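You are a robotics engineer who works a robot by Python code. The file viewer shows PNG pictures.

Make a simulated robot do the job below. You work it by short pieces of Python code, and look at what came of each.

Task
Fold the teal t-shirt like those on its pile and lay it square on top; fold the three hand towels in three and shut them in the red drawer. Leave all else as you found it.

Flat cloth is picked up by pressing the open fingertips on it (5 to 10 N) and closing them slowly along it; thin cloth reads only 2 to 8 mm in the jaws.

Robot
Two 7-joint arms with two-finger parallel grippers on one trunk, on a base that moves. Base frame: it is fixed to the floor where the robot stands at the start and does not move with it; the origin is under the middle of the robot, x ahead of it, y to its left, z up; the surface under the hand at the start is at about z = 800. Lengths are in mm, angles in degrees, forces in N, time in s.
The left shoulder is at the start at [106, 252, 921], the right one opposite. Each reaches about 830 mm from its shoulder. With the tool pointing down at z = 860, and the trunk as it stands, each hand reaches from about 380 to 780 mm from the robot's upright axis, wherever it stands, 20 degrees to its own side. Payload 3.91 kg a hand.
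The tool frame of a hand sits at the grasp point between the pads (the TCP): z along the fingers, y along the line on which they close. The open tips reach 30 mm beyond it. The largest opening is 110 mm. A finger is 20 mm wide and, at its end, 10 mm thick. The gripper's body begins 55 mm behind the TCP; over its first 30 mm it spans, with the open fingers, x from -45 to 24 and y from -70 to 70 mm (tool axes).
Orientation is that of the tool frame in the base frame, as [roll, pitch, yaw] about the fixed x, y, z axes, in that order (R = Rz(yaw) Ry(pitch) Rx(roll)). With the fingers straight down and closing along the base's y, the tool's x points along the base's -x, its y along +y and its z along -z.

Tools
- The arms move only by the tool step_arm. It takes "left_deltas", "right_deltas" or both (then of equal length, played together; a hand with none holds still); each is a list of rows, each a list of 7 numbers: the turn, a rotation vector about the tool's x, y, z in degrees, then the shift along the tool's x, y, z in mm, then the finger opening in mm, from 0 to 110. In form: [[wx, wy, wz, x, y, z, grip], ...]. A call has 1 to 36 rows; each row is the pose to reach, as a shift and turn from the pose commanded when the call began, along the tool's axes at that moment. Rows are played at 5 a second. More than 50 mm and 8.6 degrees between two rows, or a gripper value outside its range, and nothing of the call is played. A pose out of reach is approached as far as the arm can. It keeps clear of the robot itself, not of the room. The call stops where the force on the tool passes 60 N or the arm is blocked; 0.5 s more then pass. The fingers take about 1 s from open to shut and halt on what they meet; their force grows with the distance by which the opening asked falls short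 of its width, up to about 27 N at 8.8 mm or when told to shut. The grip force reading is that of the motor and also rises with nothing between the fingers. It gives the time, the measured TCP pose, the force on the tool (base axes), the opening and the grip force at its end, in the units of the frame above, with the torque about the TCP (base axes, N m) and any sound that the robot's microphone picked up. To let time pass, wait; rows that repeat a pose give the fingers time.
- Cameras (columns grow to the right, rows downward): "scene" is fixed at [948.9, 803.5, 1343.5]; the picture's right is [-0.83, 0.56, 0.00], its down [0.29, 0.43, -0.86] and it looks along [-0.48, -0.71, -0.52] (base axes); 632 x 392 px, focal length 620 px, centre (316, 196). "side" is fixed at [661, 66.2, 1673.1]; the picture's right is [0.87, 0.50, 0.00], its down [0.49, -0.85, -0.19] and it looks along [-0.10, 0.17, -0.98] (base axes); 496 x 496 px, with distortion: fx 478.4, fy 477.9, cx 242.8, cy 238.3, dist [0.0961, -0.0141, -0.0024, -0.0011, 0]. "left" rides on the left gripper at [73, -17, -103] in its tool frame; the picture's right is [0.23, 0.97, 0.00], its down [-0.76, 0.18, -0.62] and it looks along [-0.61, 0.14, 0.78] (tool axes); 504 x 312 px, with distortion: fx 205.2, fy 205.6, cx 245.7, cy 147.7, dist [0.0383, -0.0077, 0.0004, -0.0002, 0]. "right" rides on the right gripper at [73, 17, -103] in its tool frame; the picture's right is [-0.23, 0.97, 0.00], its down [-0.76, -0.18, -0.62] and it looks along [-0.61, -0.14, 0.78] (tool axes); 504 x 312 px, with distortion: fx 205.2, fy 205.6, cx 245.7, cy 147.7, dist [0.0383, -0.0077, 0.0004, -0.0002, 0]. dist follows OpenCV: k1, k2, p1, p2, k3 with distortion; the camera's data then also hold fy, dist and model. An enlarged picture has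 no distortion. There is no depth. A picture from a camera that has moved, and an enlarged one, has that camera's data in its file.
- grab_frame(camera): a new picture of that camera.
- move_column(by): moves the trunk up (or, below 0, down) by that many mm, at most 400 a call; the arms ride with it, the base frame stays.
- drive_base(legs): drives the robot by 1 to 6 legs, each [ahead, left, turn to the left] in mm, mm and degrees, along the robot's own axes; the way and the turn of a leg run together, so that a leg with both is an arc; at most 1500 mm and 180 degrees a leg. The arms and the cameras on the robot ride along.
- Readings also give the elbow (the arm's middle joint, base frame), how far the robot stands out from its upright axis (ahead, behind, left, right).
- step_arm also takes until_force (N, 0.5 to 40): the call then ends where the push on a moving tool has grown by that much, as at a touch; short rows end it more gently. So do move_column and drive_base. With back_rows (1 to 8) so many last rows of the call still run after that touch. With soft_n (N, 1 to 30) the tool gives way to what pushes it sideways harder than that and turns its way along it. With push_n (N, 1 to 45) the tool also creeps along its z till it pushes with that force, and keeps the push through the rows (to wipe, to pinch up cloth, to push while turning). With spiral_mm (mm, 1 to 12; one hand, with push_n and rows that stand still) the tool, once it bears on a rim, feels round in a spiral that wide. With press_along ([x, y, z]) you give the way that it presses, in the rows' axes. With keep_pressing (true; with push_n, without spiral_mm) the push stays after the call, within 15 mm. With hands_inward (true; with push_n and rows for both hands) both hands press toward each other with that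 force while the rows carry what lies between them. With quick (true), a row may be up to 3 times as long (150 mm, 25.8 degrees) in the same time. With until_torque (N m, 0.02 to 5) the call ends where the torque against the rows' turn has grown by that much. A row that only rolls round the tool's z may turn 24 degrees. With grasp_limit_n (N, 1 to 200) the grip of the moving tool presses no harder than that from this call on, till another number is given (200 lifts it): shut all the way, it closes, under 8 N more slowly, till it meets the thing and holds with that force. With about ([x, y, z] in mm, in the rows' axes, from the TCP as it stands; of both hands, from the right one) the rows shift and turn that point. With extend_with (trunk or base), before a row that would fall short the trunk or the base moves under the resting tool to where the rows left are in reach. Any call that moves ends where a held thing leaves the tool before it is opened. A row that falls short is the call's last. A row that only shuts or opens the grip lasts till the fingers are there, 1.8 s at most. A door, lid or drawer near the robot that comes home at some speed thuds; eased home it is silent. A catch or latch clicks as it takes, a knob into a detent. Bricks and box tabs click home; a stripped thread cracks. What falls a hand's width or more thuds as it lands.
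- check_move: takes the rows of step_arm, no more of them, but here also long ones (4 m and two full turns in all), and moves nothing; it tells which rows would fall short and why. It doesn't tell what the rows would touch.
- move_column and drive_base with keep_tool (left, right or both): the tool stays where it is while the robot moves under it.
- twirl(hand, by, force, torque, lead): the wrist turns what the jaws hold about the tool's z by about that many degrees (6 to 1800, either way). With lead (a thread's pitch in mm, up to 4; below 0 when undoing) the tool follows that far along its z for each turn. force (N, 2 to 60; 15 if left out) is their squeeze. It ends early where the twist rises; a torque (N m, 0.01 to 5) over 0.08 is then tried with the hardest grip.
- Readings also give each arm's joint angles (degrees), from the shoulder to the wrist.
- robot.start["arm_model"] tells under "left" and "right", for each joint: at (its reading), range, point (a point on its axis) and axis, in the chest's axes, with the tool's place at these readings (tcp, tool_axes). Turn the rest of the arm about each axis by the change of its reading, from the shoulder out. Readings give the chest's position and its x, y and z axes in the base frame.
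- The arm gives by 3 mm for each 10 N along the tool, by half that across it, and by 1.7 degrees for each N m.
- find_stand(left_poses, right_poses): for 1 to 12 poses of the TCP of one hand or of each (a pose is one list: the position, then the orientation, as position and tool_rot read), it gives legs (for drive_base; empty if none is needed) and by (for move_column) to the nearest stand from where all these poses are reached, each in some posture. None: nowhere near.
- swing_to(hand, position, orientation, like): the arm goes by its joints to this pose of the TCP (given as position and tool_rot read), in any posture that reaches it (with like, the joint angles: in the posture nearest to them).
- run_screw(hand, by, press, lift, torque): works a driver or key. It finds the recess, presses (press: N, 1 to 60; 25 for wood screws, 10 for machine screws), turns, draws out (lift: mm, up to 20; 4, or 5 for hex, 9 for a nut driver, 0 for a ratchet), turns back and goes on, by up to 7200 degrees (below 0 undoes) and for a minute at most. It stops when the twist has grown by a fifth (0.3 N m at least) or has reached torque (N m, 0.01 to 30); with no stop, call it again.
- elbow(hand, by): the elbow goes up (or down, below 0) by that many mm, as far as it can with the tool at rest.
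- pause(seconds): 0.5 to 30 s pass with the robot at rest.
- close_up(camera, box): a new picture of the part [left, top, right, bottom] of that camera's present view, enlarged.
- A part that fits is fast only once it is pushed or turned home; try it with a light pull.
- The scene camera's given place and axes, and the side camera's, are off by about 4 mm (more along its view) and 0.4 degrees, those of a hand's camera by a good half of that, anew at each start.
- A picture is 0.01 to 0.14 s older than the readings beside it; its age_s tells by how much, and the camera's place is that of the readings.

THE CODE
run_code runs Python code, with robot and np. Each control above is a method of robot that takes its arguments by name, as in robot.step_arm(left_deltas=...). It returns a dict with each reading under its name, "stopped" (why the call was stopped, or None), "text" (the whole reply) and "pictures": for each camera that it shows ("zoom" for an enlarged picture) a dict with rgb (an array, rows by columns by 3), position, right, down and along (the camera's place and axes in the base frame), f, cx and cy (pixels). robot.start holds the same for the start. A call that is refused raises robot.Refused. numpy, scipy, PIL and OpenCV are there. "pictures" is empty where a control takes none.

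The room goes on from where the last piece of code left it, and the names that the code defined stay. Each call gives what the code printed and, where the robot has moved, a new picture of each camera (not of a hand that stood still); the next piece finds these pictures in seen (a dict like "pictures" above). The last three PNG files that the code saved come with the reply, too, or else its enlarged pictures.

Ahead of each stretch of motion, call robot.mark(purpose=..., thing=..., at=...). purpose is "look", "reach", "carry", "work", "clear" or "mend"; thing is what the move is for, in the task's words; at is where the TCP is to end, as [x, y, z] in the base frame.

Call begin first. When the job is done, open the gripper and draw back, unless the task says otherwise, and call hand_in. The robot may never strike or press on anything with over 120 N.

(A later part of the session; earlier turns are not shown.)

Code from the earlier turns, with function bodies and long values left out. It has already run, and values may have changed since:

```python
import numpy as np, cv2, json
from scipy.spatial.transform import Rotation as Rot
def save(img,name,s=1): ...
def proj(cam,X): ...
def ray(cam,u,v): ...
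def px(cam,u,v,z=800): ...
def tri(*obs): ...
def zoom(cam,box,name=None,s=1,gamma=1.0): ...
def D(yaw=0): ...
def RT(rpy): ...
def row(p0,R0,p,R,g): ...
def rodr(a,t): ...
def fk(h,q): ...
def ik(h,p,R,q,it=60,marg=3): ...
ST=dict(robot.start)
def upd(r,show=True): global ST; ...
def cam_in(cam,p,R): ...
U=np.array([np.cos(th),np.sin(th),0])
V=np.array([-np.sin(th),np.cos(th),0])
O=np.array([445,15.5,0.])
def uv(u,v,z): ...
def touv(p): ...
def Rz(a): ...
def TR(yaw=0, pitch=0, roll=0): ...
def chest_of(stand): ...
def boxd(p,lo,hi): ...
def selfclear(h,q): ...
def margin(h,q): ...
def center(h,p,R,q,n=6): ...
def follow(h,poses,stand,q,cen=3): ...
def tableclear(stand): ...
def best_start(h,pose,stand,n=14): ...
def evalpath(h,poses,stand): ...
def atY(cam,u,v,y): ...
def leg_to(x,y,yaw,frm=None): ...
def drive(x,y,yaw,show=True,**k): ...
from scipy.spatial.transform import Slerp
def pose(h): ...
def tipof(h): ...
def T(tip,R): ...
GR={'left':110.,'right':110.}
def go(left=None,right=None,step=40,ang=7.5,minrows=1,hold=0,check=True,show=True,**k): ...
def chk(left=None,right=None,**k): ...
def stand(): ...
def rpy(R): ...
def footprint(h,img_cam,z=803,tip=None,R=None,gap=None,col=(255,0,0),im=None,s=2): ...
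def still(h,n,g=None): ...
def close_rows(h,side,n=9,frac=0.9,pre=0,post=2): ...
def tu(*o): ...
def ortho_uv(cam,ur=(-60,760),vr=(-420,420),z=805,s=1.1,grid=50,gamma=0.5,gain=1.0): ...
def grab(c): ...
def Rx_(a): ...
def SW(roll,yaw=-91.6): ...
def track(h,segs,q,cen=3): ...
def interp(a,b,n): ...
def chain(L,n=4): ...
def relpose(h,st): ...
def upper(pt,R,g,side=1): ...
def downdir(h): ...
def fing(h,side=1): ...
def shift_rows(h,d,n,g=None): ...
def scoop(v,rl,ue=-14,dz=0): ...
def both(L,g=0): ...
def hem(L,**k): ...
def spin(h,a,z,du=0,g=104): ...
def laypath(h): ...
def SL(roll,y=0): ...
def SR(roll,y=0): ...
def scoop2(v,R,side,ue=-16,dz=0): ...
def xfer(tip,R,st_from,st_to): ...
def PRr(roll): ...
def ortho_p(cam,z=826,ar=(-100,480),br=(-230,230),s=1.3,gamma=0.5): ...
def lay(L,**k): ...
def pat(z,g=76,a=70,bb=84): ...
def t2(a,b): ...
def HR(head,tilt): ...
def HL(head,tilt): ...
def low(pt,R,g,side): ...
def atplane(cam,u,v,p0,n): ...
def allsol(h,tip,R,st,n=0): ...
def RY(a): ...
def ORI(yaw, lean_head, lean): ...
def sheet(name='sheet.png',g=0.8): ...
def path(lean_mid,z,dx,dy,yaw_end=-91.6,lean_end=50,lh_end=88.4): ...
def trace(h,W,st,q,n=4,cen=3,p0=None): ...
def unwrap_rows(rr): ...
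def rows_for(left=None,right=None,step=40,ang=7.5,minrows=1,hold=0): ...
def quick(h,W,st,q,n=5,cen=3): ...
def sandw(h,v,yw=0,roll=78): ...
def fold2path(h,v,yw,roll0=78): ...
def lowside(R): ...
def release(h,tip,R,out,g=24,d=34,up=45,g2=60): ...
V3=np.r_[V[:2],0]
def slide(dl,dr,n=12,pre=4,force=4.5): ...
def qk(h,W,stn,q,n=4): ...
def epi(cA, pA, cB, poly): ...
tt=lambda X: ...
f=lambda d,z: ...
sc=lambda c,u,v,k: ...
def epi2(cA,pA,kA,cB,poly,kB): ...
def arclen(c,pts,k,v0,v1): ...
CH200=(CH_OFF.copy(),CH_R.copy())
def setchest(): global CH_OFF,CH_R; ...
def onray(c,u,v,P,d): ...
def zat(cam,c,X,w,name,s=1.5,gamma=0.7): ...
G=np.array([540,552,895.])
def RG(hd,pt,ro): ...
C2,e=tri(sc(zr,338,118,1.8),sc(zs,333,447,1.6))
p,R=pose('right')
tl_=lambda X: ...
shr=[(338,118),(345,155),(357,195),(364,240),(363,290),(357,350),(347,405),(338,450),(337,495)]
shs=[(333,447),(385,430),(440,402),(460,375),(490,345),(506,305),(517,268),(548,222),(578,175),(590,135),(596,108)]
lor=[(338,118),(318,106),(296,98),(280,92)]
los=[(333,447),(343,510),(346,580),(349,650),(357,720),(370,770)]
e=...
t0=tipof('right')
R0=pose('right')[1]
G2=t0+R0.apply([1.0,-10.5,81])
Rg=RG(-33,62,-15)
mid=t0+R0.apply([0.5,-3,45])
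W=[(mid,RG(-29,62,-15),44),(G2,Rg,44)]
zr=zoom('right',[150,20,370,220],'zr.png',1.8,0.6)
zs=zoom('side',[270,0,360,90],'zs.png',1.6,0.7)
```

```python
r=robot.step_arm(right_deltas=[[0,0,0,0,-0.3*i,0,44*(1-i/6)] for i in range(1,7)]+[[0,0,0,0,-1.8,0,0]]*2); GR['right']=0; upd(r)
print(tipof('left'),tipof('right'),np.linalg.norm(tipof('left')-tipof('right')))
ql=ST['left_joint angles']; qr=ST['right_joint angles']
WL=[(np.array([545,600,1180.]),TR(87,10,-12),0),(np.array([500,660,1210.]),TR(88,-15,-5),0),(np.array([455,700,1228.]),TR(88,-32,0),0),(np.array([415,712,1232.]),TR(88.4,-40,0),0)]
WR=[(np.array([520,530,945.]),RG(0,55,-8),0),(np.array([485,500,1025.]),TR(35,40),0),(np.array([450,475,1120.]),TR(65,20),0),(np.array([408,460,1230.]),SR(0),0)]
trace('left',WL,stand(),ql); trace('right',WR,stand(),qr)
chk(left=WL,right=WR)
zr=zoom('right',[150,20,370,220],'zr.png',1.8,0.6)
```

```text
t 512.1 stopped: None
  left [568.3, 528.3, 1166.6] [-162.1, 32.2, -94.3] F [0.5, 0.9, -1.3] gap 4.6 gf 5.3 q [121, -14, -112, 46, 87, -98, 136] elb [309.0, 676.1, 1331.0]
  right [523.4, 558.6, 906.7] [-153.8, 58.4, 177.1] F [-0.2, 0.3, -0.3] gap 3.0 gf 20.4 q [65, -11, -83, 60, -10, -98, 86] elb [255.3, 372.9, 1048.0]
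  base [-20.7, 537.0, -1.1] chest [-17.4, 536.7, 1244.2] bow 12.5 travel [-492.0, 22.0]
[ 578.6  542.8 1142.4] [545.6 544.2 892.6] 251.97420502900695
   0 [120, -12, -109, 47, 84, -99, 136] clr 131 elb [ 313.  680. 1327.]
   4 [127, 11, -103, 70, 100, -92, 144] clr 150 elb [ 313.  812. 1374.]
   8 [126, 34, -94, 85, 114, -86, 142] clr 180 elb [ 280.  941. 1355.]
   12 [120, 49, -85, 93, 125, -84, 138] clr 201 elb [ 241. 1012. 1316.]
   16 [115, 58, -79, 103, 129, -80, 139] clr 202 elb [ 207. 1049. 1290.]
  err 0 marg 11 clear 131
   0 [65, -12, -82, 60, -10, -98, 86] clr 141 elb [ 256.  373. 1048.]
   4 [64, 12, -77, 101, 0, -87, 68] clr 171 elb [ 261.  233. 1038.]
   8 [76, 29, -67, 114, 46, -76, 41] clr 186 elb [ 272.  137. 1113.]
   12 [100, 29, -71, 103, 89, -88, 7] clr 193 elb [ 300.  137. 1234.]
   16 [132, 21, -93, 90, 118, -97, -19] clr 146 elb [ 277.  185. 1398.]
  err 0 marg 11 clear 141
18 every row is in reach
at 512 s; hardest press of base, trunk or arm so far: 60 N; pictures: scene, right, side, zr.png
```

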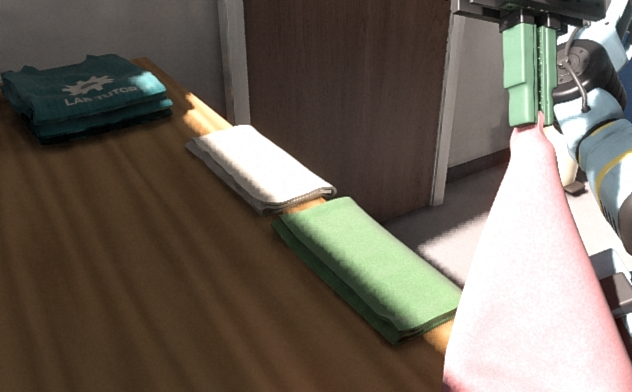

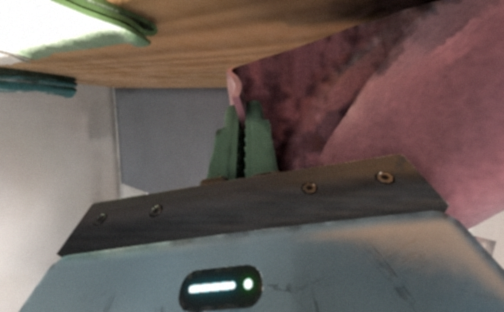

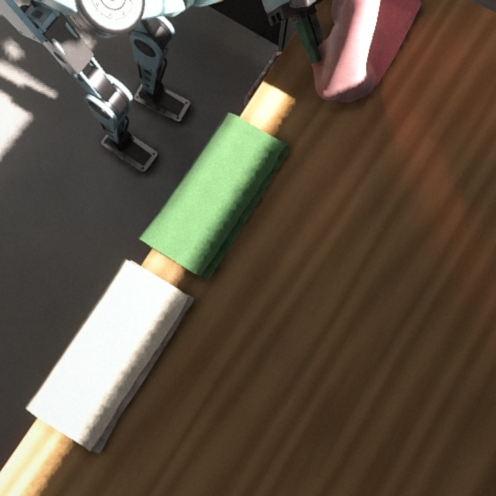

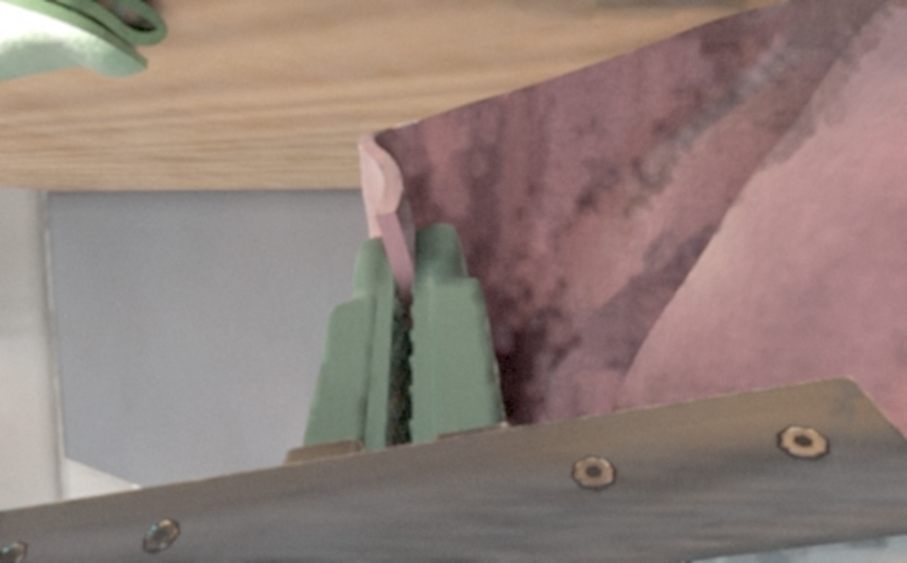

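```python
cs=grab('side')
for u_,v_ in [(361/1.6,181/1.6),(462/1.6,233/1.6),(223/1.6,383/1.6),(334/1.6,445/1.6)]:
    X=atplane(cs,u_,v_,812); print(X,touv(X))
print(O,U,V)
st2=(-42,470,-1.6)
WL=[(np.array([545,600,1180.]),TR(87,10,-12),0),(np.array([500,660,1210.]),TR(88,-15,-5),0)]
WR=[(np.array([520,535,945.]),RG(0,55,-8),0),(np.array([485,510,1025.]),TR(35,40),0)]
qa=trace('left',WL,stand(),ql); qb=trace('right',WR,stand(),qr)
def pre(W,st): 
    t,R=xfer(W[-1][0],W[-1][1],stand(),st); return (T(t,R),R)
WL2=[WL[-1],(np.array([455,705,1228.]),TR(88,-32,0),0),(uv(-44,712,1232),TR(88.4,-40,0),0)]
WR2=[WR[-1],(np.array([450,480,1120.]),TR(65,20),0),(uv(-44,457,1226),SR(0),0)]
trace('left',WL2,st2,qa,p0=pre(WL,st2)); trace('right',WR2,st2,qb,p0=pre(WR,st2))
```

```text
Traceback (most recent call last):
  File "code229", line 3, in <module>
    X=atplane(cs,u_,v_,812); print(X,touv(X))
TypeError: atplane() missing 1 required positional argument: 'n'
at 512 s; hardest press of base, trunk or arm so far: 60 N; pictures: none, as the robot has not moved
```

```python
for u_,v_ in [(361/1.6,181/1.6),(462/1.6,233/1.6),(223/1.6,383/1.6),(334/1.6,445/1.6)]:
    X=px(cs,u_,v_,812); print(X,touv(X))
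print(O,U,V)
st2=(-42,470,-1.6)
WL=[(np.array([545,600,1180.]),TR(87,10,-12),0),(np.array([500,660,1210.]),TR(88,-15,-5),0)]
WR=[(np.array([520,535,945.]),RG(0,55,-8),0),(np.array([485,510,1025.]),TR(35,40),0)]
qa=trace('left',WL,stand(),ql); qb=trace('right',WR,stand(),qr)
def pre(W,st): 
    t,R=xfer(W[-1][0],W[-1][1],stand(),st); return (T(t,R),R)
WL2=[WL[-1],(np.array([455,705,1228.]),TR(88,-32,0),0),(uv(-44,712,1232),TR(88.4,-40,0),0)]
WR2=[WR[-1],(np.array([450,480,1120.]),TR(65,20),0),(uv(-44,457,1226),SR(0),0)]
trace('left',WL2,st2,qa,p0=pre(WL,st2)); trace('right',WR2,st2,qb,p0=pre(WR,st2))
```

```text
[425.5 408.2 812. ] [-30.5 392. ]
[562.2 411.5 812. ] [106.1 399.1]
[414.1 116.4 812. ] [-33.7 100. ]
[559.9 118.5 812. ] [112.  106.2]
[445.   15.5   0. ] [ 0.99961012 -0.02792164  0.        ] [0.02792164 0.99961012 0.        ]
   0 [120, -12, -109, 47, 84, -99, 136] clr 131 elb [ 313.  680. 1327.]
   4 [127, 11, -103, 70, 100, -92, 144] clr 150 elb [ 313.  812. 1374.]
   8 [126, 34, -94, 85, 114, -86, 142] clr 180 elb [ 280.  941. 1355.]
  err 0 marg 11 clear 131
   0 [65, -12, -82, 60, -10, -98, 86] clr 141 elb [ 256.  373. 1048.]
   4 [64, 12, -77, 100, -1, -87, 68] clr 171 elb [ 262.  238. 1038.]
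   8 [76, 28, -68, 114, 45, -77, 41] clr 187 elb [ 276.  146. 1112.]
  err 0 marg 11 clear 141
   0 [126, 34, -94, 85, 114, -86, 142] clr 180 elb [ 263.  871. 1355.]
   4 [125, 40, -94, 81, 113, -89, 133] clr 187 elb [ 248.  902. 1344.]
   8 [121, 54, -86, 85, 126, -90, 127] clr 209 elb [ 205.  963. 1310.]
   12 [115, 63, -80, 92, 131, -89, 127] clr 224 elb [ 168.  996. 1285.]
  err 0 marg 25 clear 180
   0 [77, 28, -68, 114, 45, -76, 42] clr 188 elb [ 253.   75. 1115.]
   4 [82, 16, -74, 102, 44, -74, 44] clr 196 elb [ 282.  139. 1131.]
   8 [102, 17, -75, 91, 87, -86, 7] clr 189 elb [ 301.  138. 1245.]
   12 [130, 5, -93, 73, 116, -97, -21] clr 126 elb [ 272.  204. 1393.]
  err 0 marg 18 clear 126
at 512 s; hardest press of base, trunk or arm so far: 60 N; pictures: none, as the robot has not moved
```

```python
robot.mark(purpose='work',thing='pink hand towel',at=[float(x) for x in T(uv(-44,452,1226),SR(0))])
go(left=WL,right=WR,step=30,ang=7)
print(tipof('left'),tipof('right'))
assert ST['left_finger_gap']>2 and ST['right_finger_gap']>2
drive(-42,462,-1.6,keep_tool='both')
print(tipof('left'),tipof('right'))
```

```text
t 514.6 stopped: None
  left [497.2, 667.6, 1239.4] [-174.8, -15.1, -92.2] F [0.7, 0.5, -0.8] gap 4.6 gf 4.6 q [123, 34, -89, 85, 111, -88, 143] elb [286.0, 941.9, 1341.9]
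  right [468.6, 499.0, 1048.2] [179.9, 40.3, -145.2] F [-0.4, 0.2, -0.6] gap 3.0 gf 19.9 q [78, 29, -70, 114, 46, -74, 43] elb [276.1, 142.1, 1124.2]
  base [-20.7, 537.0, -1.1] chest [-17.4, 536.7, 1244.2] bow 12.5 travel [-492.0, 22.0]
[ 499.6  659.7 1210.6] [ 484.5  510.1 1025.3]
t 517.4 stopped: None
  left [498.2, 665.2, 1239.2] [-174.8, -14.9, -92.3] F [1.0, 0.4, -1.2] gap 4.6 gf 4.9 q [122, 41, -90, 81, 111, -92, 133] elb [250.9, 896.9, 1332.9]
  right [469.2, 495.9, 1047.7] [-180.0, 40.3, -145.5] F [-0.2, 0.2, -0.4] gap 3.0 gf 20.4 q [80, 15, -72, 101, 43, -75, 44] elb [279.0, 138.9, 1124.0]
  base [-39.1, 462.4, -1.9] chest [-38.4, 459.6, 1244.1] bow 12.4 travel [-493.0, 22.0]
[ 500.6  657.4 1210.3] [ 485.2  506.9 1024.8]
at 518 s; hardest press of base, trunk or arm so far: 60 N; pictures: scene, right, left, side
```

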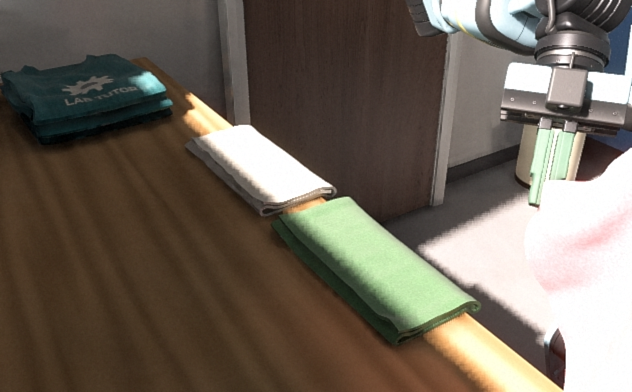

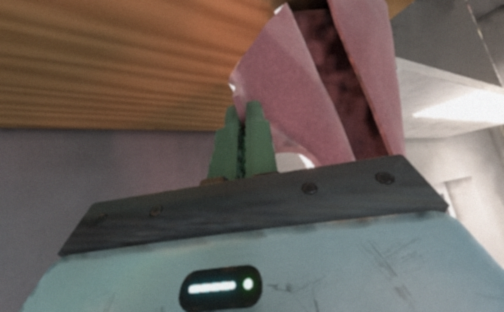

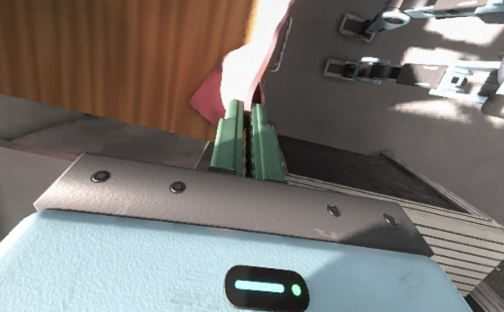

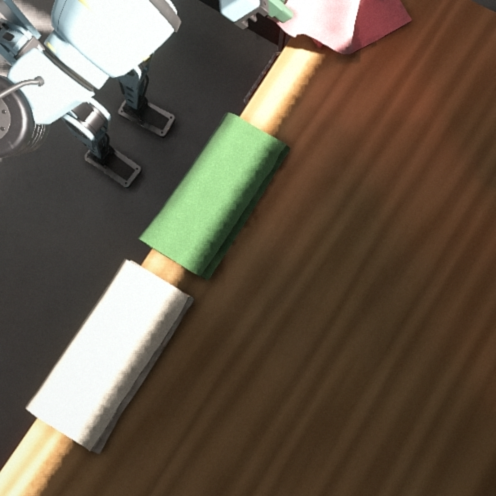

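```python
WL2=[(np.array([460,700,1230.]),TR(88,-30,0),0),(uv(-48,706,1238),TR(88.4,-40,0),0)]
WR2=[(np.array([452,478,1125.]),TR(65,20),0),(uv(-48,452,1234),SR(0),0)]
chk(left=WL2,right=WR2,step=25,ang=6)
go(left=WL2,right=WR2,step=25,ang=6)
print(tipof('left'),tipof('right'))
```

```text
12 every row is in reach
t 520.6 stopped: None
  left [417.6, 742.5, 1261.0] [179.8, -39.9, -91.6] F [0.7, 0.6, -0.6] gap 4.4 gf 4.6 q [116, 63, -80, 92, 131, -90, 127] elb [167.0, 990.0, 1287.1]
  right [409.5, 469.1, 1263.6] [179.9, -0.1, -91.7] F [-0.1, 0.3, -0.4] gap 3.0 gf 19.8 q [122, 4, -79, 72, 105, -107, -18] elb [287.1, 204.0, 1355.0]
  base [-39.1, 462.4, -1.9] chest [-38.3, 459.7, 1244.2] bow 12.4 travel [-493.0, 22.0]
[ 417.   723.3 1238. ] [ 409.4  469.  1233.6]
at 521 s; hardest press of base, trunk or arm so far: 60 N; pictures: scene, right, left, side
```

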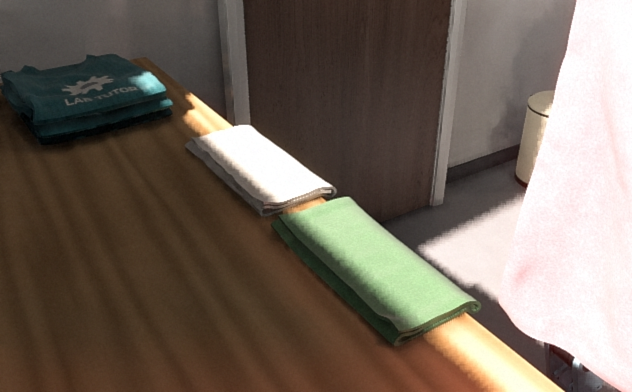

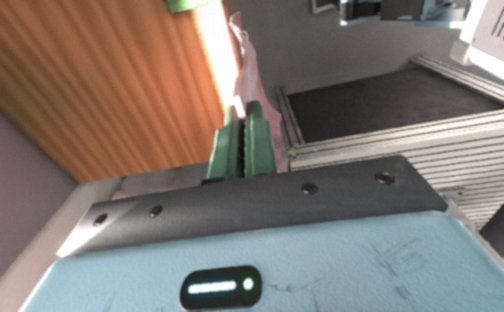

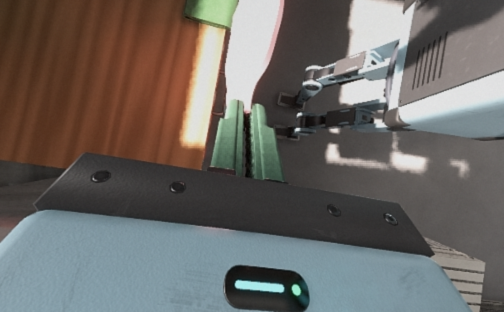

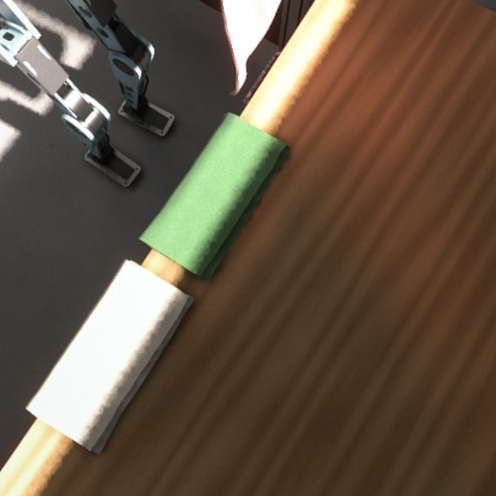

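```python
cl=grab('left'); cr=grab('right'); cs=grab('side'); cc=grab('scene')
zl=zoom('left',[170,0,340,170],'zl.png',1.8,1.0)
zr=zoom('right',[160,0,340,170],'zr.png',1.8,0.8)
zc=zoom('scene',[400,0,632,392],'zc.png',1.5,1.6)
for X in [uv(-48,424,805),uv(-48,724,805),uv(-48,424,1250),uv(-48,570,805)]:
    print(np.round(proj(cc,X)),np.round(proj(cs,X)),np.round(proj(zr,X)*1.8),np.round(proj(zl,X)*1.8))
```

```text
[505. 311.] [227.  97.] [428.  28.] [405. 137.]
[749. 494.] [306. -24.] [504. 398.] [343. 483.]
[582. -60.] [ 212. -123.] [403. 284.] [ 660. -918.]
[604. 386.] [266.  38.] [471. 238.] [375. 304.]
at 526 s; hardest press of base, trunk or arm so far: 60 N; pictures: zl.png, zr.png, zc.png
```

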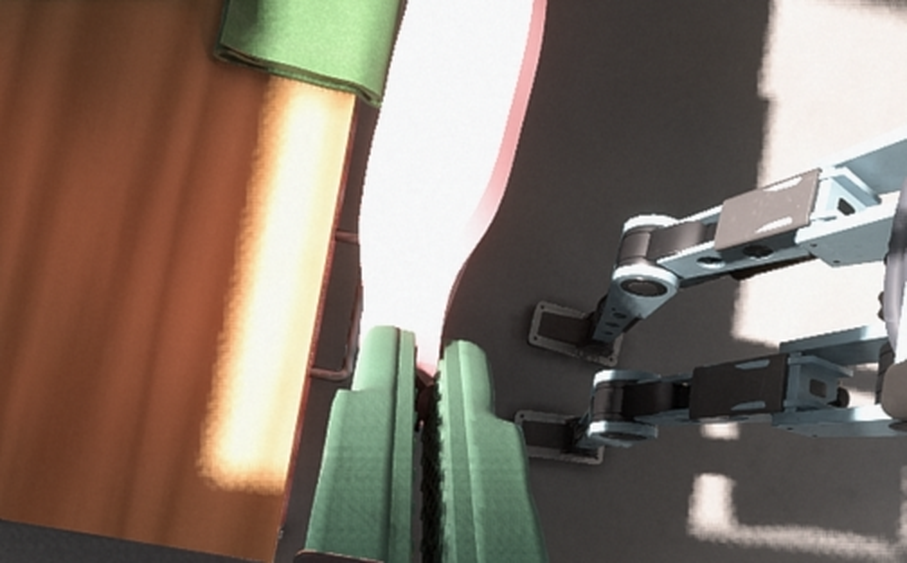

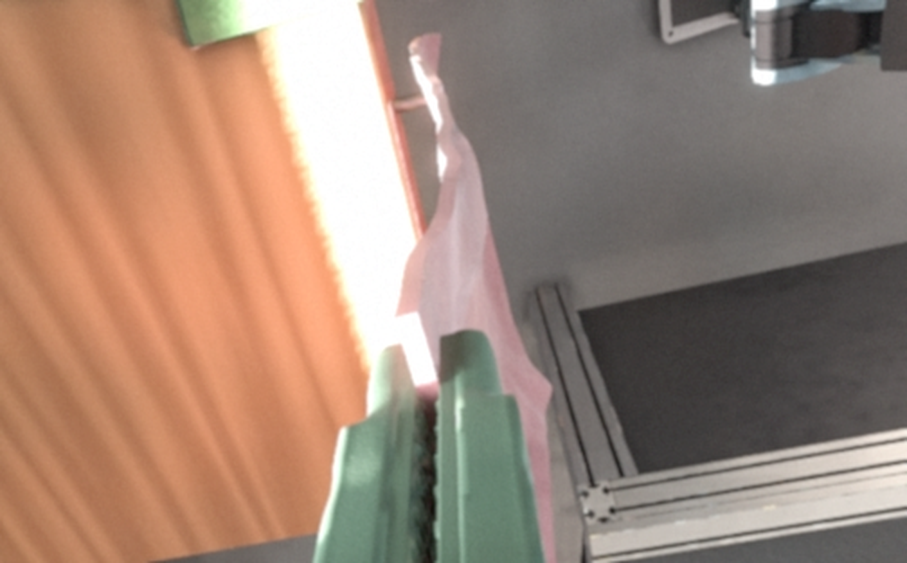

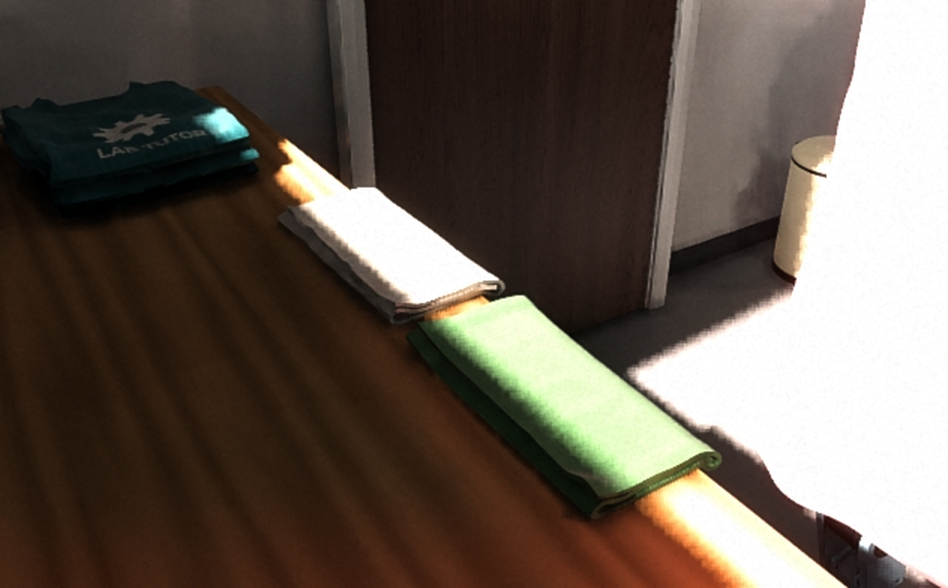

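```python
print(CH200)
robot.mark(purpose='work',thing='pink hand towel',at=[410,469,1195])
upd(robot.move_column(by=-70)); setchest()
print(tipof('left'),tipof('right'),touv(tipof('left')),touv(tipof('right')))
ql=ST['left_joint angles']; qr=ST['right_joint angles']
```

```text
(array([  47. ,    0. , 1126.4]), array([[ 0.8789,  0.    ,  0.4771],
       [ 0.    ,  1.    ,  0.    ],
       [-0.4771,  0.    ,  0.8789]]))
t 527.0 stopped: None
  left [416.8, 741.9, 1192.3] [-180.0, -40.2, -91.5] F [0.8, 0.4, -0.6] gap 4.4 gf 4.3 q [101, 61, -40, 100, 122, -101, 140] elb [212.0, 986.1, 1145.0]
  right [408.9, 469.0, 1195.8] [-179.8, 0.1, -91.6] F [-0.1, 0.2, -0.5] gap 3.0 gf 19.6 q [127, 4, -67, 80, 100, -115, -9] elb [331.1, 202.9, 1249.0]
  base [-39.2, 462.4, -1.9] chest [-2.1, 458.7, 1170.5] bow 24.2 travel [-423.0, 92.0]
[ 416.3  722.5 1169.4] [ 409.   469.  1165.8] [-48.4 705.9] [-48.6 452.3]
at 527 s; hardest press of base, trunk or arm so far: 60 N; pictures: scene, right, left, side
```

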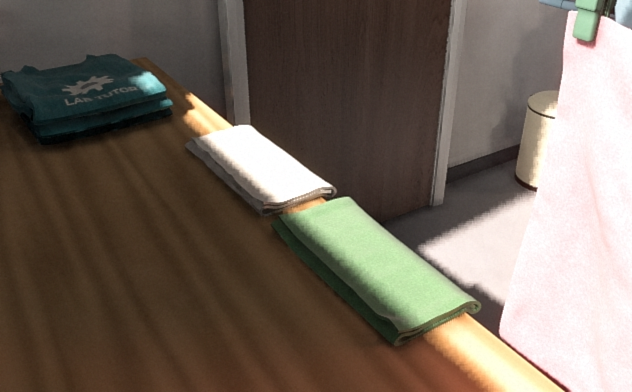

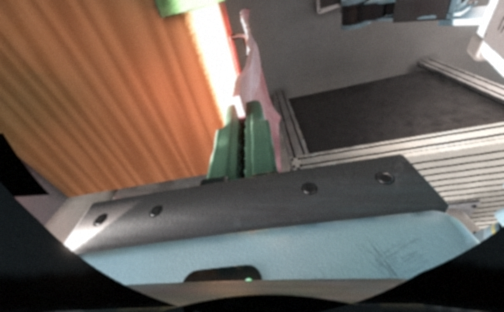

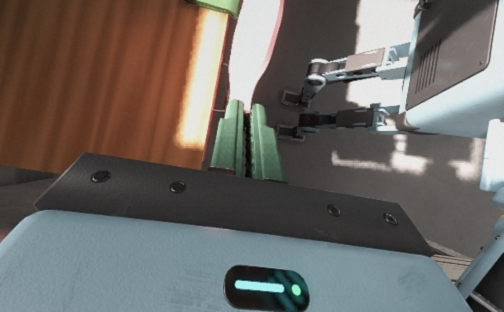

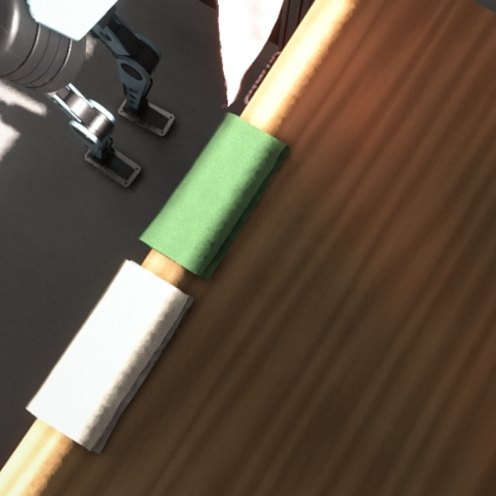

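```python
vL,vR=710,452
RLd=TR(88.4,-40,0); RLe=TR(45,0,-50)
slp=Slerp([0,1],Rot.concatenate([RLd,RLe]))
A1L=[(uv(10,vL,1150),RLd,0),(uv(72,vL,1102),RLd,0)]; A1R=[(uv(8,vR,1142),SR(0,0),0),(uv(68,vR,1091),SR(0,0),0)]
qa=trace('left',A1L,stand(),ql); qb=trace('right',A1R,stand(),qr)
b=stand(); st3=(b[0]+142,b[1]-4,-1.9)
A2L=[(uv(278,vL,1034),RLd,0),(uv(338,vL,955),RLd,0)]; A2R=[(uv(268,vR,1026),SR(0),0),(uv(326,vR,948),SR(0),0)]
print('drape'); qa=trace('left',A2L,st3,qa,p0=pre(A1L,st3)); qb=trace('right',A2R,st3,qb,p0=pre(A1R,st3))
path=[(292,945),(264,924),(230,900),(195,866),(160,836),(141,818)]; ros=[8,16,25,34,42,48]
offL=[(6,6),(3,8),(0,8),(-4,6),(-7,3),(-9,0)]; offR=[(-3,-2),(-1,-3),(0,-3),(1,-2),(2,-1),(3,0)]
F1L=[(uv(u+o[0],vL,z+o[1]),slp(ro/48),0) for (u,z),ro,o in zip(path,ros,offL)]
F1R=[(uv(u+o[0],vR,z+o[1]),SR(ro),0) for (u,z),ro,o in zip(path,ros,offR)]
print('fold'); qa=trace('left',F1L,st3,qa,p0=(T(*A2L[-1][:2]),A2L[-1][1])); qb=trace('right',F1R,st3,qb,p0=(T(*A2R[-1][:2]),A2R[-1][1]))
def lowest(tip,R):
    P=np.array([[x,y,z] for x in (-45,24) for y in (-70,70) for z in (-85,-115)]+[[x,y,0] for x in (-10,10) for y in (-12,12)])
    return round(float((R.apply(P)+tip)[:,2].min()))
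print([lowest(t,R) for t,R,g in F1L],[lowest(t,R) for t,R,g in F1R])
```

```text
0 [106, 63, -48, 100, 124, -98, 138] clr 214 elb [ 203.  992. 1159.]
   4 [115, 59, -64, 87, 124, -95, 128] clr 219 elb [ 226.  976. 1179.]
   8 [115, 52, -71, 73, 121, -92, 118] clr 208 elb [ 259.  947. 1174.]
  err 0 marg 17 clear 208
   0 [138, 7, -82, 80, 112, -104, -12] clr 104 elb [ 312.  188. 1300.]
   4 [142, 3, -96, 68, 117, -96, -25] clr 90 elb [ 306.  207. 1314.]
   8 [135, -2, -98, 54, 112, -95, -35] clr 97 elb [ 322.  237. 1274.]
  err 0 marg 11 clear 90
drape
   0 [115, 52, -71, 73, 122, -92, 117] clr 208 elb [ 401.  943. 1175.]
   4 [111, 41, -74, 52, 119, -91, 104] clr 195 elb [ 443.  893. 1157.]
   8 [108, 26, -78, 24, 119, -90, 87] clr 186 elb [ 480.  818. 1137.]
  err 21 marg 9 clear 179
   0 [135, -2, -98, 54, 112, -95, -35] clr 97 elb [ 464.  232. 1273.]
   4 [124, -12, -97, 28, 103, -95, -50] clr 115 elb [ 467.  293. 1215.]
   6 [120, -14, -99, 22, 102, -91, -54] clr 125 elb [ 468.  302. 1191.]
  err 19 marg 3 clear 97
fold
   0 [108, 26, -77, 24, 119, -90, 87] clr 186 elb [ 480.  818. 1136.]
  err 21 marg 22 clear 186
   0 [117, -11, -101, 25, 102, -86, -54] clr 138 elb [ 474.  286. 1173.]
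  err 46 marg 12 clear 138
[943, 923, 898, 862, 829, 809] [941, 918, 892, 857, 827, 809]
at 527 s; hardest press of base, trunk or arm so far: 60 N; pictures: none, as the robot has not moved
```

```python
A1L=[(uv(4,vL,1146),RLd,0),(uv(58,vL,1098),RLd,0)]; A1R=[(uv(2,vR,1138),SR(0,0),0),(uv(54,vR,1087),SR(0,0),0)]
qa=trace('left',A1L,stand(),ql); qb=trace('right',A1R,stand(),qr)
b=stand(); st3=(b[0]+162,b[1]-4.5,-1.9)
A2L=[(uv(282,vL,1030),slp(5/48),0),(uv(340,vL,955),slp(12/48),0)]; A2R=[(uv(272,vR,1022),SR(5),0),(uv(329,vR,948),SR(12),0)]
print('drape'); qa=trace('left',A2L,st3,qa,p0=pre(A1L,st3)); qb=trace('right',A2R,st3,qb,p0=pre(A1R,st3))
ros=[17,22,28,35,42,48]
F1L=[(uv(u+o[0],vL,z+o[1]),slp(ro/48),0) for (u,z),ro,o in zip(path,ros,offL)]
F1R=[(uv(u+o[0],vR,z+o[1]),SR(ro),0) for (u,z),ro,o in zip(path,ros,offR)]
print('fold'); qa=trace('left',F1L,st3,qa,p0=(T(*A2L[-1][:2]),A2L[-1][1])); qb=trace('right',F1R,st3,qb,p0=(T(*A2R[-1][:2]),A2R[-1][1]))
```

```text
0 [106, 63, -48, 100, 124, -98, 138] clr 214 elb [ 203.  992. 1159.]
   4 [114, 60, -63, 89, 124, -94, 129] clr 222 elb [ 221.  979. 1175.]
   8 [113, 54, -69, 78, 121, -91, 119] clr 213 elb [ 249.  957. 1169.]
  err 0 marg 17 clear 213
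   0 [138, 7, -82, 80, 112, -104, -12] clr 104 elb [ 312.  188. 1300.]
   4 [142, 4, -95, 71, 117, -96, -24] clr 93 elb [ 306.  203. 1313.]
   8 [135, 0, -98, 60, 112, -94, -31] clr 101 elb [ 322.  224. 1275.]
  err 0 marg 11 clear 93
drape
   0 [113, 54, -70, 78, 122, -91, 119] clr 213 elb [ 411.  953. 1170.]
   4 [109, 47, -71, 65, 116, -86, 104] clr 205 elb [ 441.  920. 1147.]
   8 [103, 37, -70, 48, 109, -80, 86] clr 199 elb [ 470.  875. 1117.]
  err 0 marg 24 clear 199
   0 [135, 0, -98, 60, 111, -94, -31] clr 101 elb [ 484.  220. 1275.]
   4 [126, -3, -97, 51, 100, -88, -37] clr 122 elb [ 496.  238. 1226.]
   8 [116, -8, -95, 37, 86, -80, -44] clr 143 elb [ 497.  269. 1169.]
  err 0 marg 15 clear 101
fold
   0 [103, 37, -69, 48, 108, -80, 87] clr 199 elb [ 470.  875. 1116.]
   4 [96, 49, -66, 72, 105, -73, 92] clr 214 elb [ 426.  929. 1100.]
   8 [90, 55, -63, 85, 101, -66, 92] clr 223 elb [ 391.  958. 1087.]
   12 [81, 63, -61, 98, 96, -56, 91] clr 231 elb [ 351.  984. 1078.]
   16 [71, 69, -60, 108, 88, -43, 88] clr 224 elb [ 309. 1004. 1075.]
   20 [60, 75, -60, 116, 77, -30, 87] clr 211 elb [ 275. 1017. 1079.]
   24 [51, 76, -59, 118, 64, -20, 89] clr 203 elb [ 257. 1021. 1078.]
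  err 0 marg 26 clear 199
   0 [115, -8, -93, 37, 84, -81, -44] clr 144 elb [ 497.  269. 1167.]
   4 [115, 2, -92, 64, 76, -80, -27] clr 162 elb [ 504.  209. 1163.]
   8 [112, 6, -94, 78, 68, -79, -16] clr 176 elb [ 504.  185. 1148.]
   12 [109, 9, -96, 90, 57, -80, -4] clr 182 elb [ 501.  169. 1130.]
   16 [105, 10, -100, 100, 43, -83, 7] clr 186 elb [ 497.  164. 1102.]
   20 [99, 9, -104, 106, 30, -88, 15] clr 183 elb [ 489.  167. 1068.]
   24 [94, 9, -106, 108, 18, -93, 18] clr 168 elb [ 479.  171. 1038.]
  err 0 marg 15 clear 144
at 527 s; hardest press of base, trunk or arm so far: 60 N; pictures: none, as the robot has not moved
```

```python
robot.mark(purpose='work',thing='pink hand towel',at=[float(x) for x in T(*A2R[-1][:2])])
go(left=A1L,right=A1R,step=28)
print(touv(tipof('left')),touv(tipof('right')))
drive(*st3)
print(touv(tipof('left')),touv(tipof('right')))
A2Ls=[(uv(282,vL,1030),slp(5/48),0),(uv(326,vL,962),slp(11/48),0)]; A2Rs=[(uv(272,vR,1022),SR(5),0),(uv(315,vR,955),SR(11),0)]
go(left=A2Ls,right=A2Rs,step=22)
print(touv(tipof('left')),touv(tipof('right')))
```

```text
t 529.5 stopped: None
  left [524.5, 743.0, 1118.9] [179.7, -39.9, -91.6] F [0.3, 0.5, -0.5] gap 4.4 gf 5.2 q [100, 49, -47, 78, 110, -100, 123] elb [264.1, 939.8, 1125.1]
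  right [512.2, 465.8, 1114.7] [179.7, -0.1, -91.7] F [-0.3, 0.3, -0.1] gap 3.0 gf 19.8 q [129, 0, -88, 60, 102, -100, -30] elb [331.1, 222.9, 1248.0]
  base [-39.1, 462.4, -1.9] chest [-1.4, 458.9, 1169.9] bow 24.3 travel [-423.0, 92.0]
[ 59.  710.2] [ 54.4 452. ]
t 531.7 stopped: None
  left [682.6, 739.9, 1119.5] [179.8, -39.8, -91.5] F [0.2, 0.2, -0.9] gap 4.4 gf 4.7 q [100, 49, -47, 78, 110, -100, 124] elb [422.0, 936.9, 1125.0]
  right [670.5, 462.5, 1115.5] [179.7, -0.1, -91.6] F [-0.2, 0.5, -0.2] gap 3.0 gf 19.4 q [129, 1, -88, 60, 102, -100, -30] elb [490.9, 219.9, 1248.0]
  base [119.4, 457.7, -1.7] chest [157.4, 454.7, 1170.1] bow 24.3 travel [-423.0, 91.0]
[217.2 711.5] [212.7 453.1]
t 534.1 stopped: None
  left [788.0, 733.7, 985.9] [-163.9, -34.4, -106.5] F [0.4, 0.5, -0.5] gap 4.4 gf 4.0 q [95, 36, -50, 53, 95, -87, 91] elb [463.0, 874.1, 1088.1]
  right [767.5, 458.3, 984.2] [-169.1, 0.0, -91.8] F [-0.1, 0.3, -0.5] gap 3.0 gf 19.8 q [118, -6, -96, 42, 89, -81, -41] elb [497.9, 258.0, 1178.1]
  base [119.6, 457.7, -1.7] chest [158.4, 454.6, 1170.0] bow 24.3 travel [-423.0, 91.0]
[326.7 709.6] [315.7 451.6]
at 534 s; hardest press of base, trunk or arm so far: 60 N; pictures: scene, right, left, side
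```

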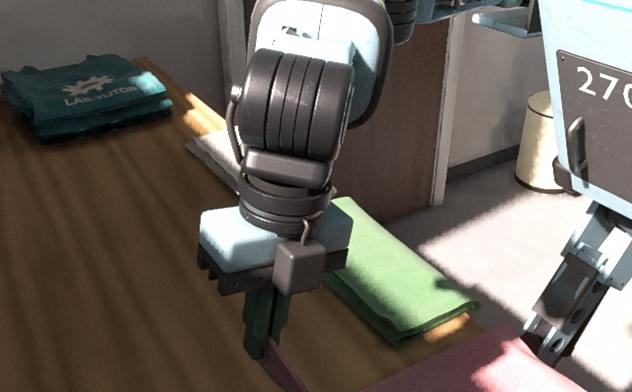

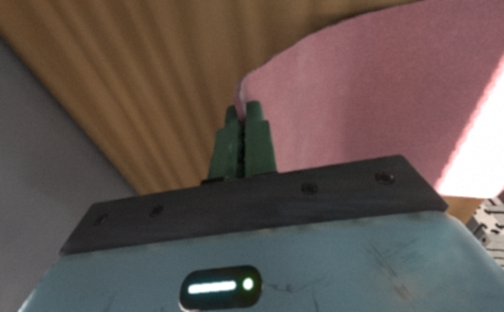

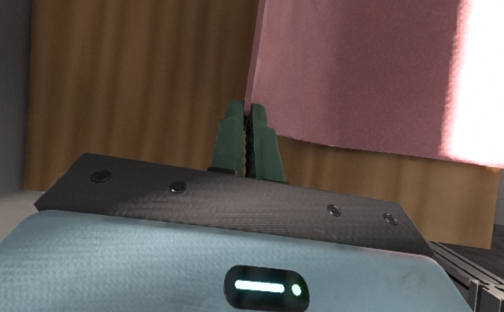

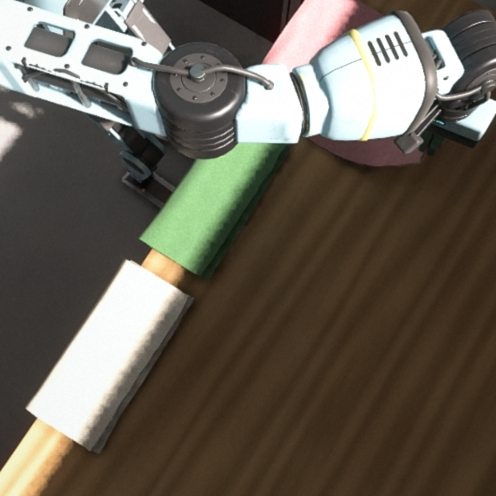

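```python
cl=grab('left'); cr=grab('right'); cs=grab('side'); cc=grab('scene')
zc=zoom('scene',[440,290,600,392],'zc.png',1.5,0.7)
zs=zoom('side',[240,0,340,100],'zs.png',1.5,0.7)
print('scene',[ (touv(px(cc,u,v,804)).tolist()) for u,v in [(510,325),(362,391),(570,391)]])
print('left',[ (touv(px(cl,u,v,804)).tolist()) for u,v in [(503,166),(445,160),(380,154),(320,146)]])
save(255*(cl['rgb']/255.)**0.7,'l.png',2)
```

```text
scene [[-34.6, 444.8], [183.2, 429.8], [-10.4, 553.7]]
left [[0.7, 732.5], [68.7, 731.4], [150.1, 731.2], [231.9, 727.4]]
at 534 s; hardest press of base, trunk or arm so far: 60 N; pictures: zc.png, zs.png, l.png
```

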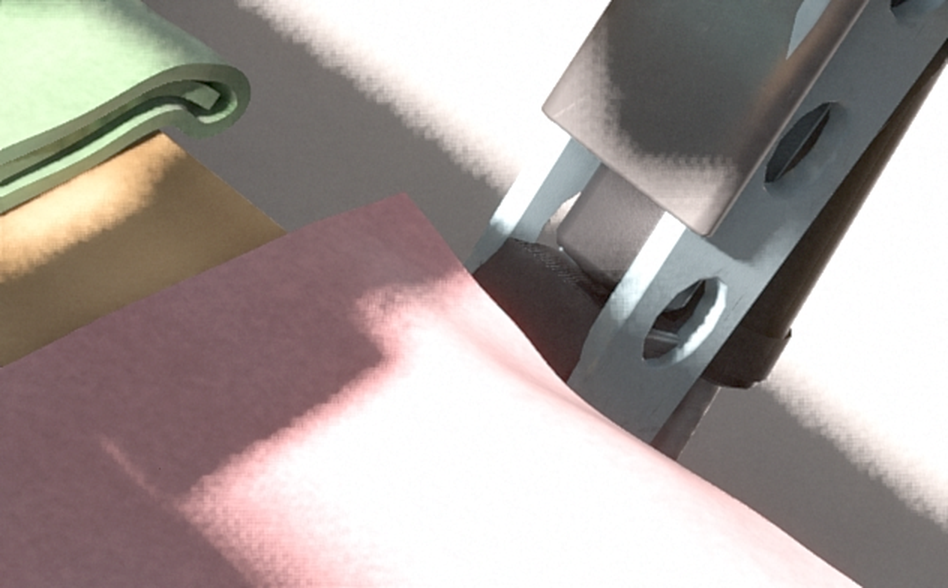

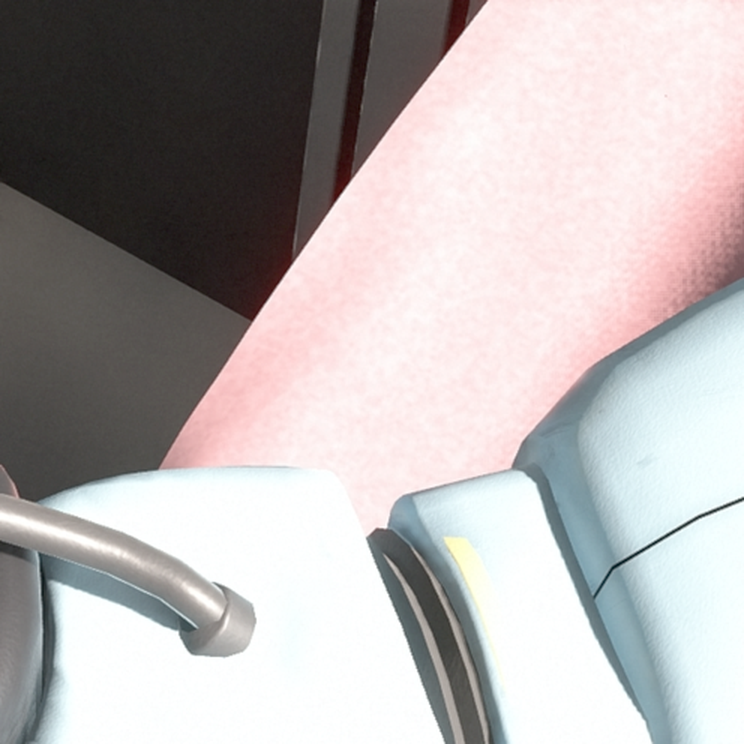

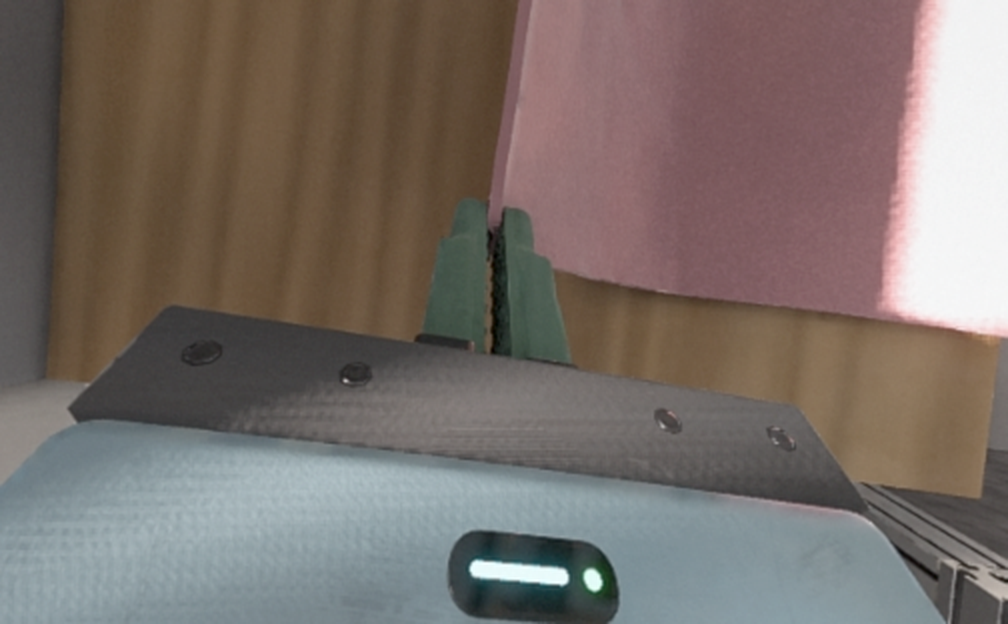

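```python
X=atplane(zc,405/1.5,193/1.5,uv(0,433,800),V3); print(touv(X),X[2])
vL,vR=718,458
F0L=[(uv(338,712,956),slp(12/48),0)]; F0R=[(uv(327,453,949),SR(12),0)]
vv=[0.3,0.6,0.8,1,1,1]
F1L=[(uv(u+o[0],710+k*(vL-710),z+o[1]),slp(ro/48),0) for (u,z),ro,o,k in zip(path,ros,offL,vv)]
F1R=[(uv(u+o[0],452+k*(vR-452),z+o[1]),SR(ro),0) for (u,z),ro,o,k in zip(path,ros,offR,vv)]
robot.mark(purpose='work',thing='pink hand towel',at=[float(x) for x in T(*F1R[-1][:2])])
go(left=F0L+F1L,right=F0R+F1R,step=14,ang=5)
print(touv(tipof('left')),tipof('left')[2],touv(tipof('right')),tipof('right')[2])
```

```text
[-47.1 433.4] 791.0
t 538.9 stopped: None
  left [580.5, 745.5, 837.3] [-130.0, -0.1, -134.6] F [0.8, 0.3, -0.4] gap 4.4 gf 4.9 q [45, 76, -52, 118, 68, -21, 84] elb [248.0, 1021.0, 1072.0]
  right [580.2, 469.9, 837.7] [-132.0, -0.2, -91.7] F [0.0, 0.1, -0.4] gap 3.0 gf 19.5 q [109, 1, -121, 107, 30, -86, 34] elb [500.1, 211.0, 1114.1]
  base [119.6, 457.7, -1.7] chest [158.2, 454.7, 1170.1] bow 24.3 travel [-423.0, 91.0]
[131.8 717.8] 818.0 [144.8 457.9] 817.6
at 539 s; hardest press of base, trunk or arm so far: 60 N; pictures: scene, right, left, side
```

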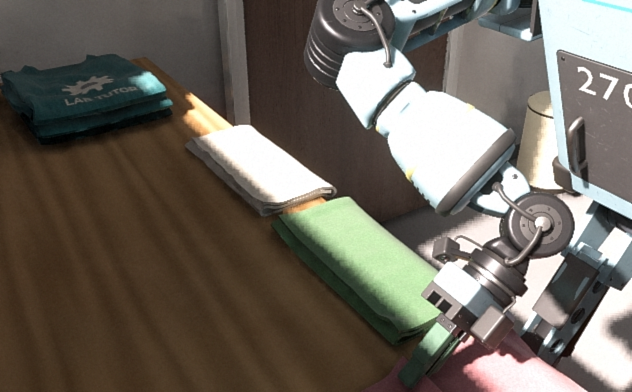

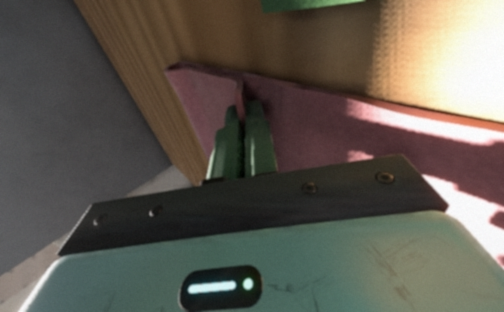

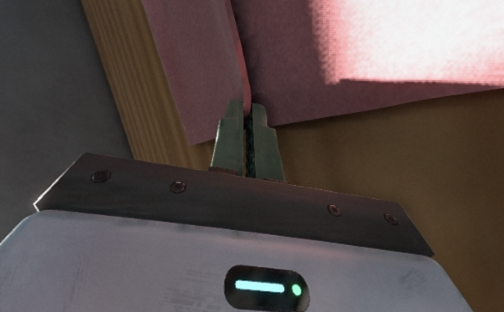

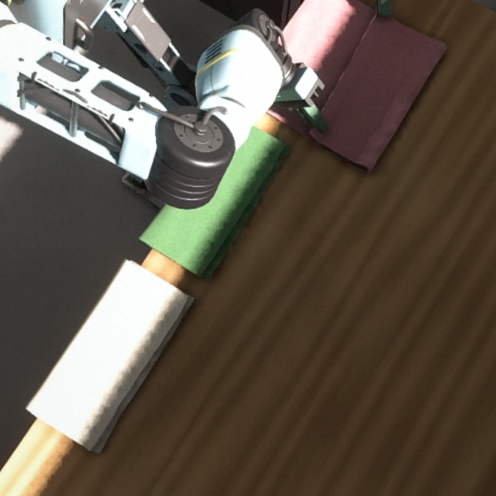

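```python
cl=grab('left'); cr=grab('right'); cs=grab('side'); cc=grab('scene')
zs=zoom('side',[260,0,460,200],'zs.png',1.8,0.55)
zl=zoom('left',[140,40,360,180],'zl.png',1.8,0.55)
zr=zoom('right',[140,30,360,170],'zr.png',1.8,0.55)
for n_,(u,v),z in [('crease R',(372,170),812),('crease L',(446,43),812),('edge mid',(346,62),812),('edge L',(372,18),822)]:
    print(n_,touv(px(cs,u,v,z)))
```

```text
crease R [263.5 438.3]
crease L [258.7 733.2]
edge mid [113.7 602.7]
edge L [112.3 700.6]
at 539 s; hardest press of base, trunk or arm so far: 60 N; pictures: zs.png, zl.png, zr.png
```

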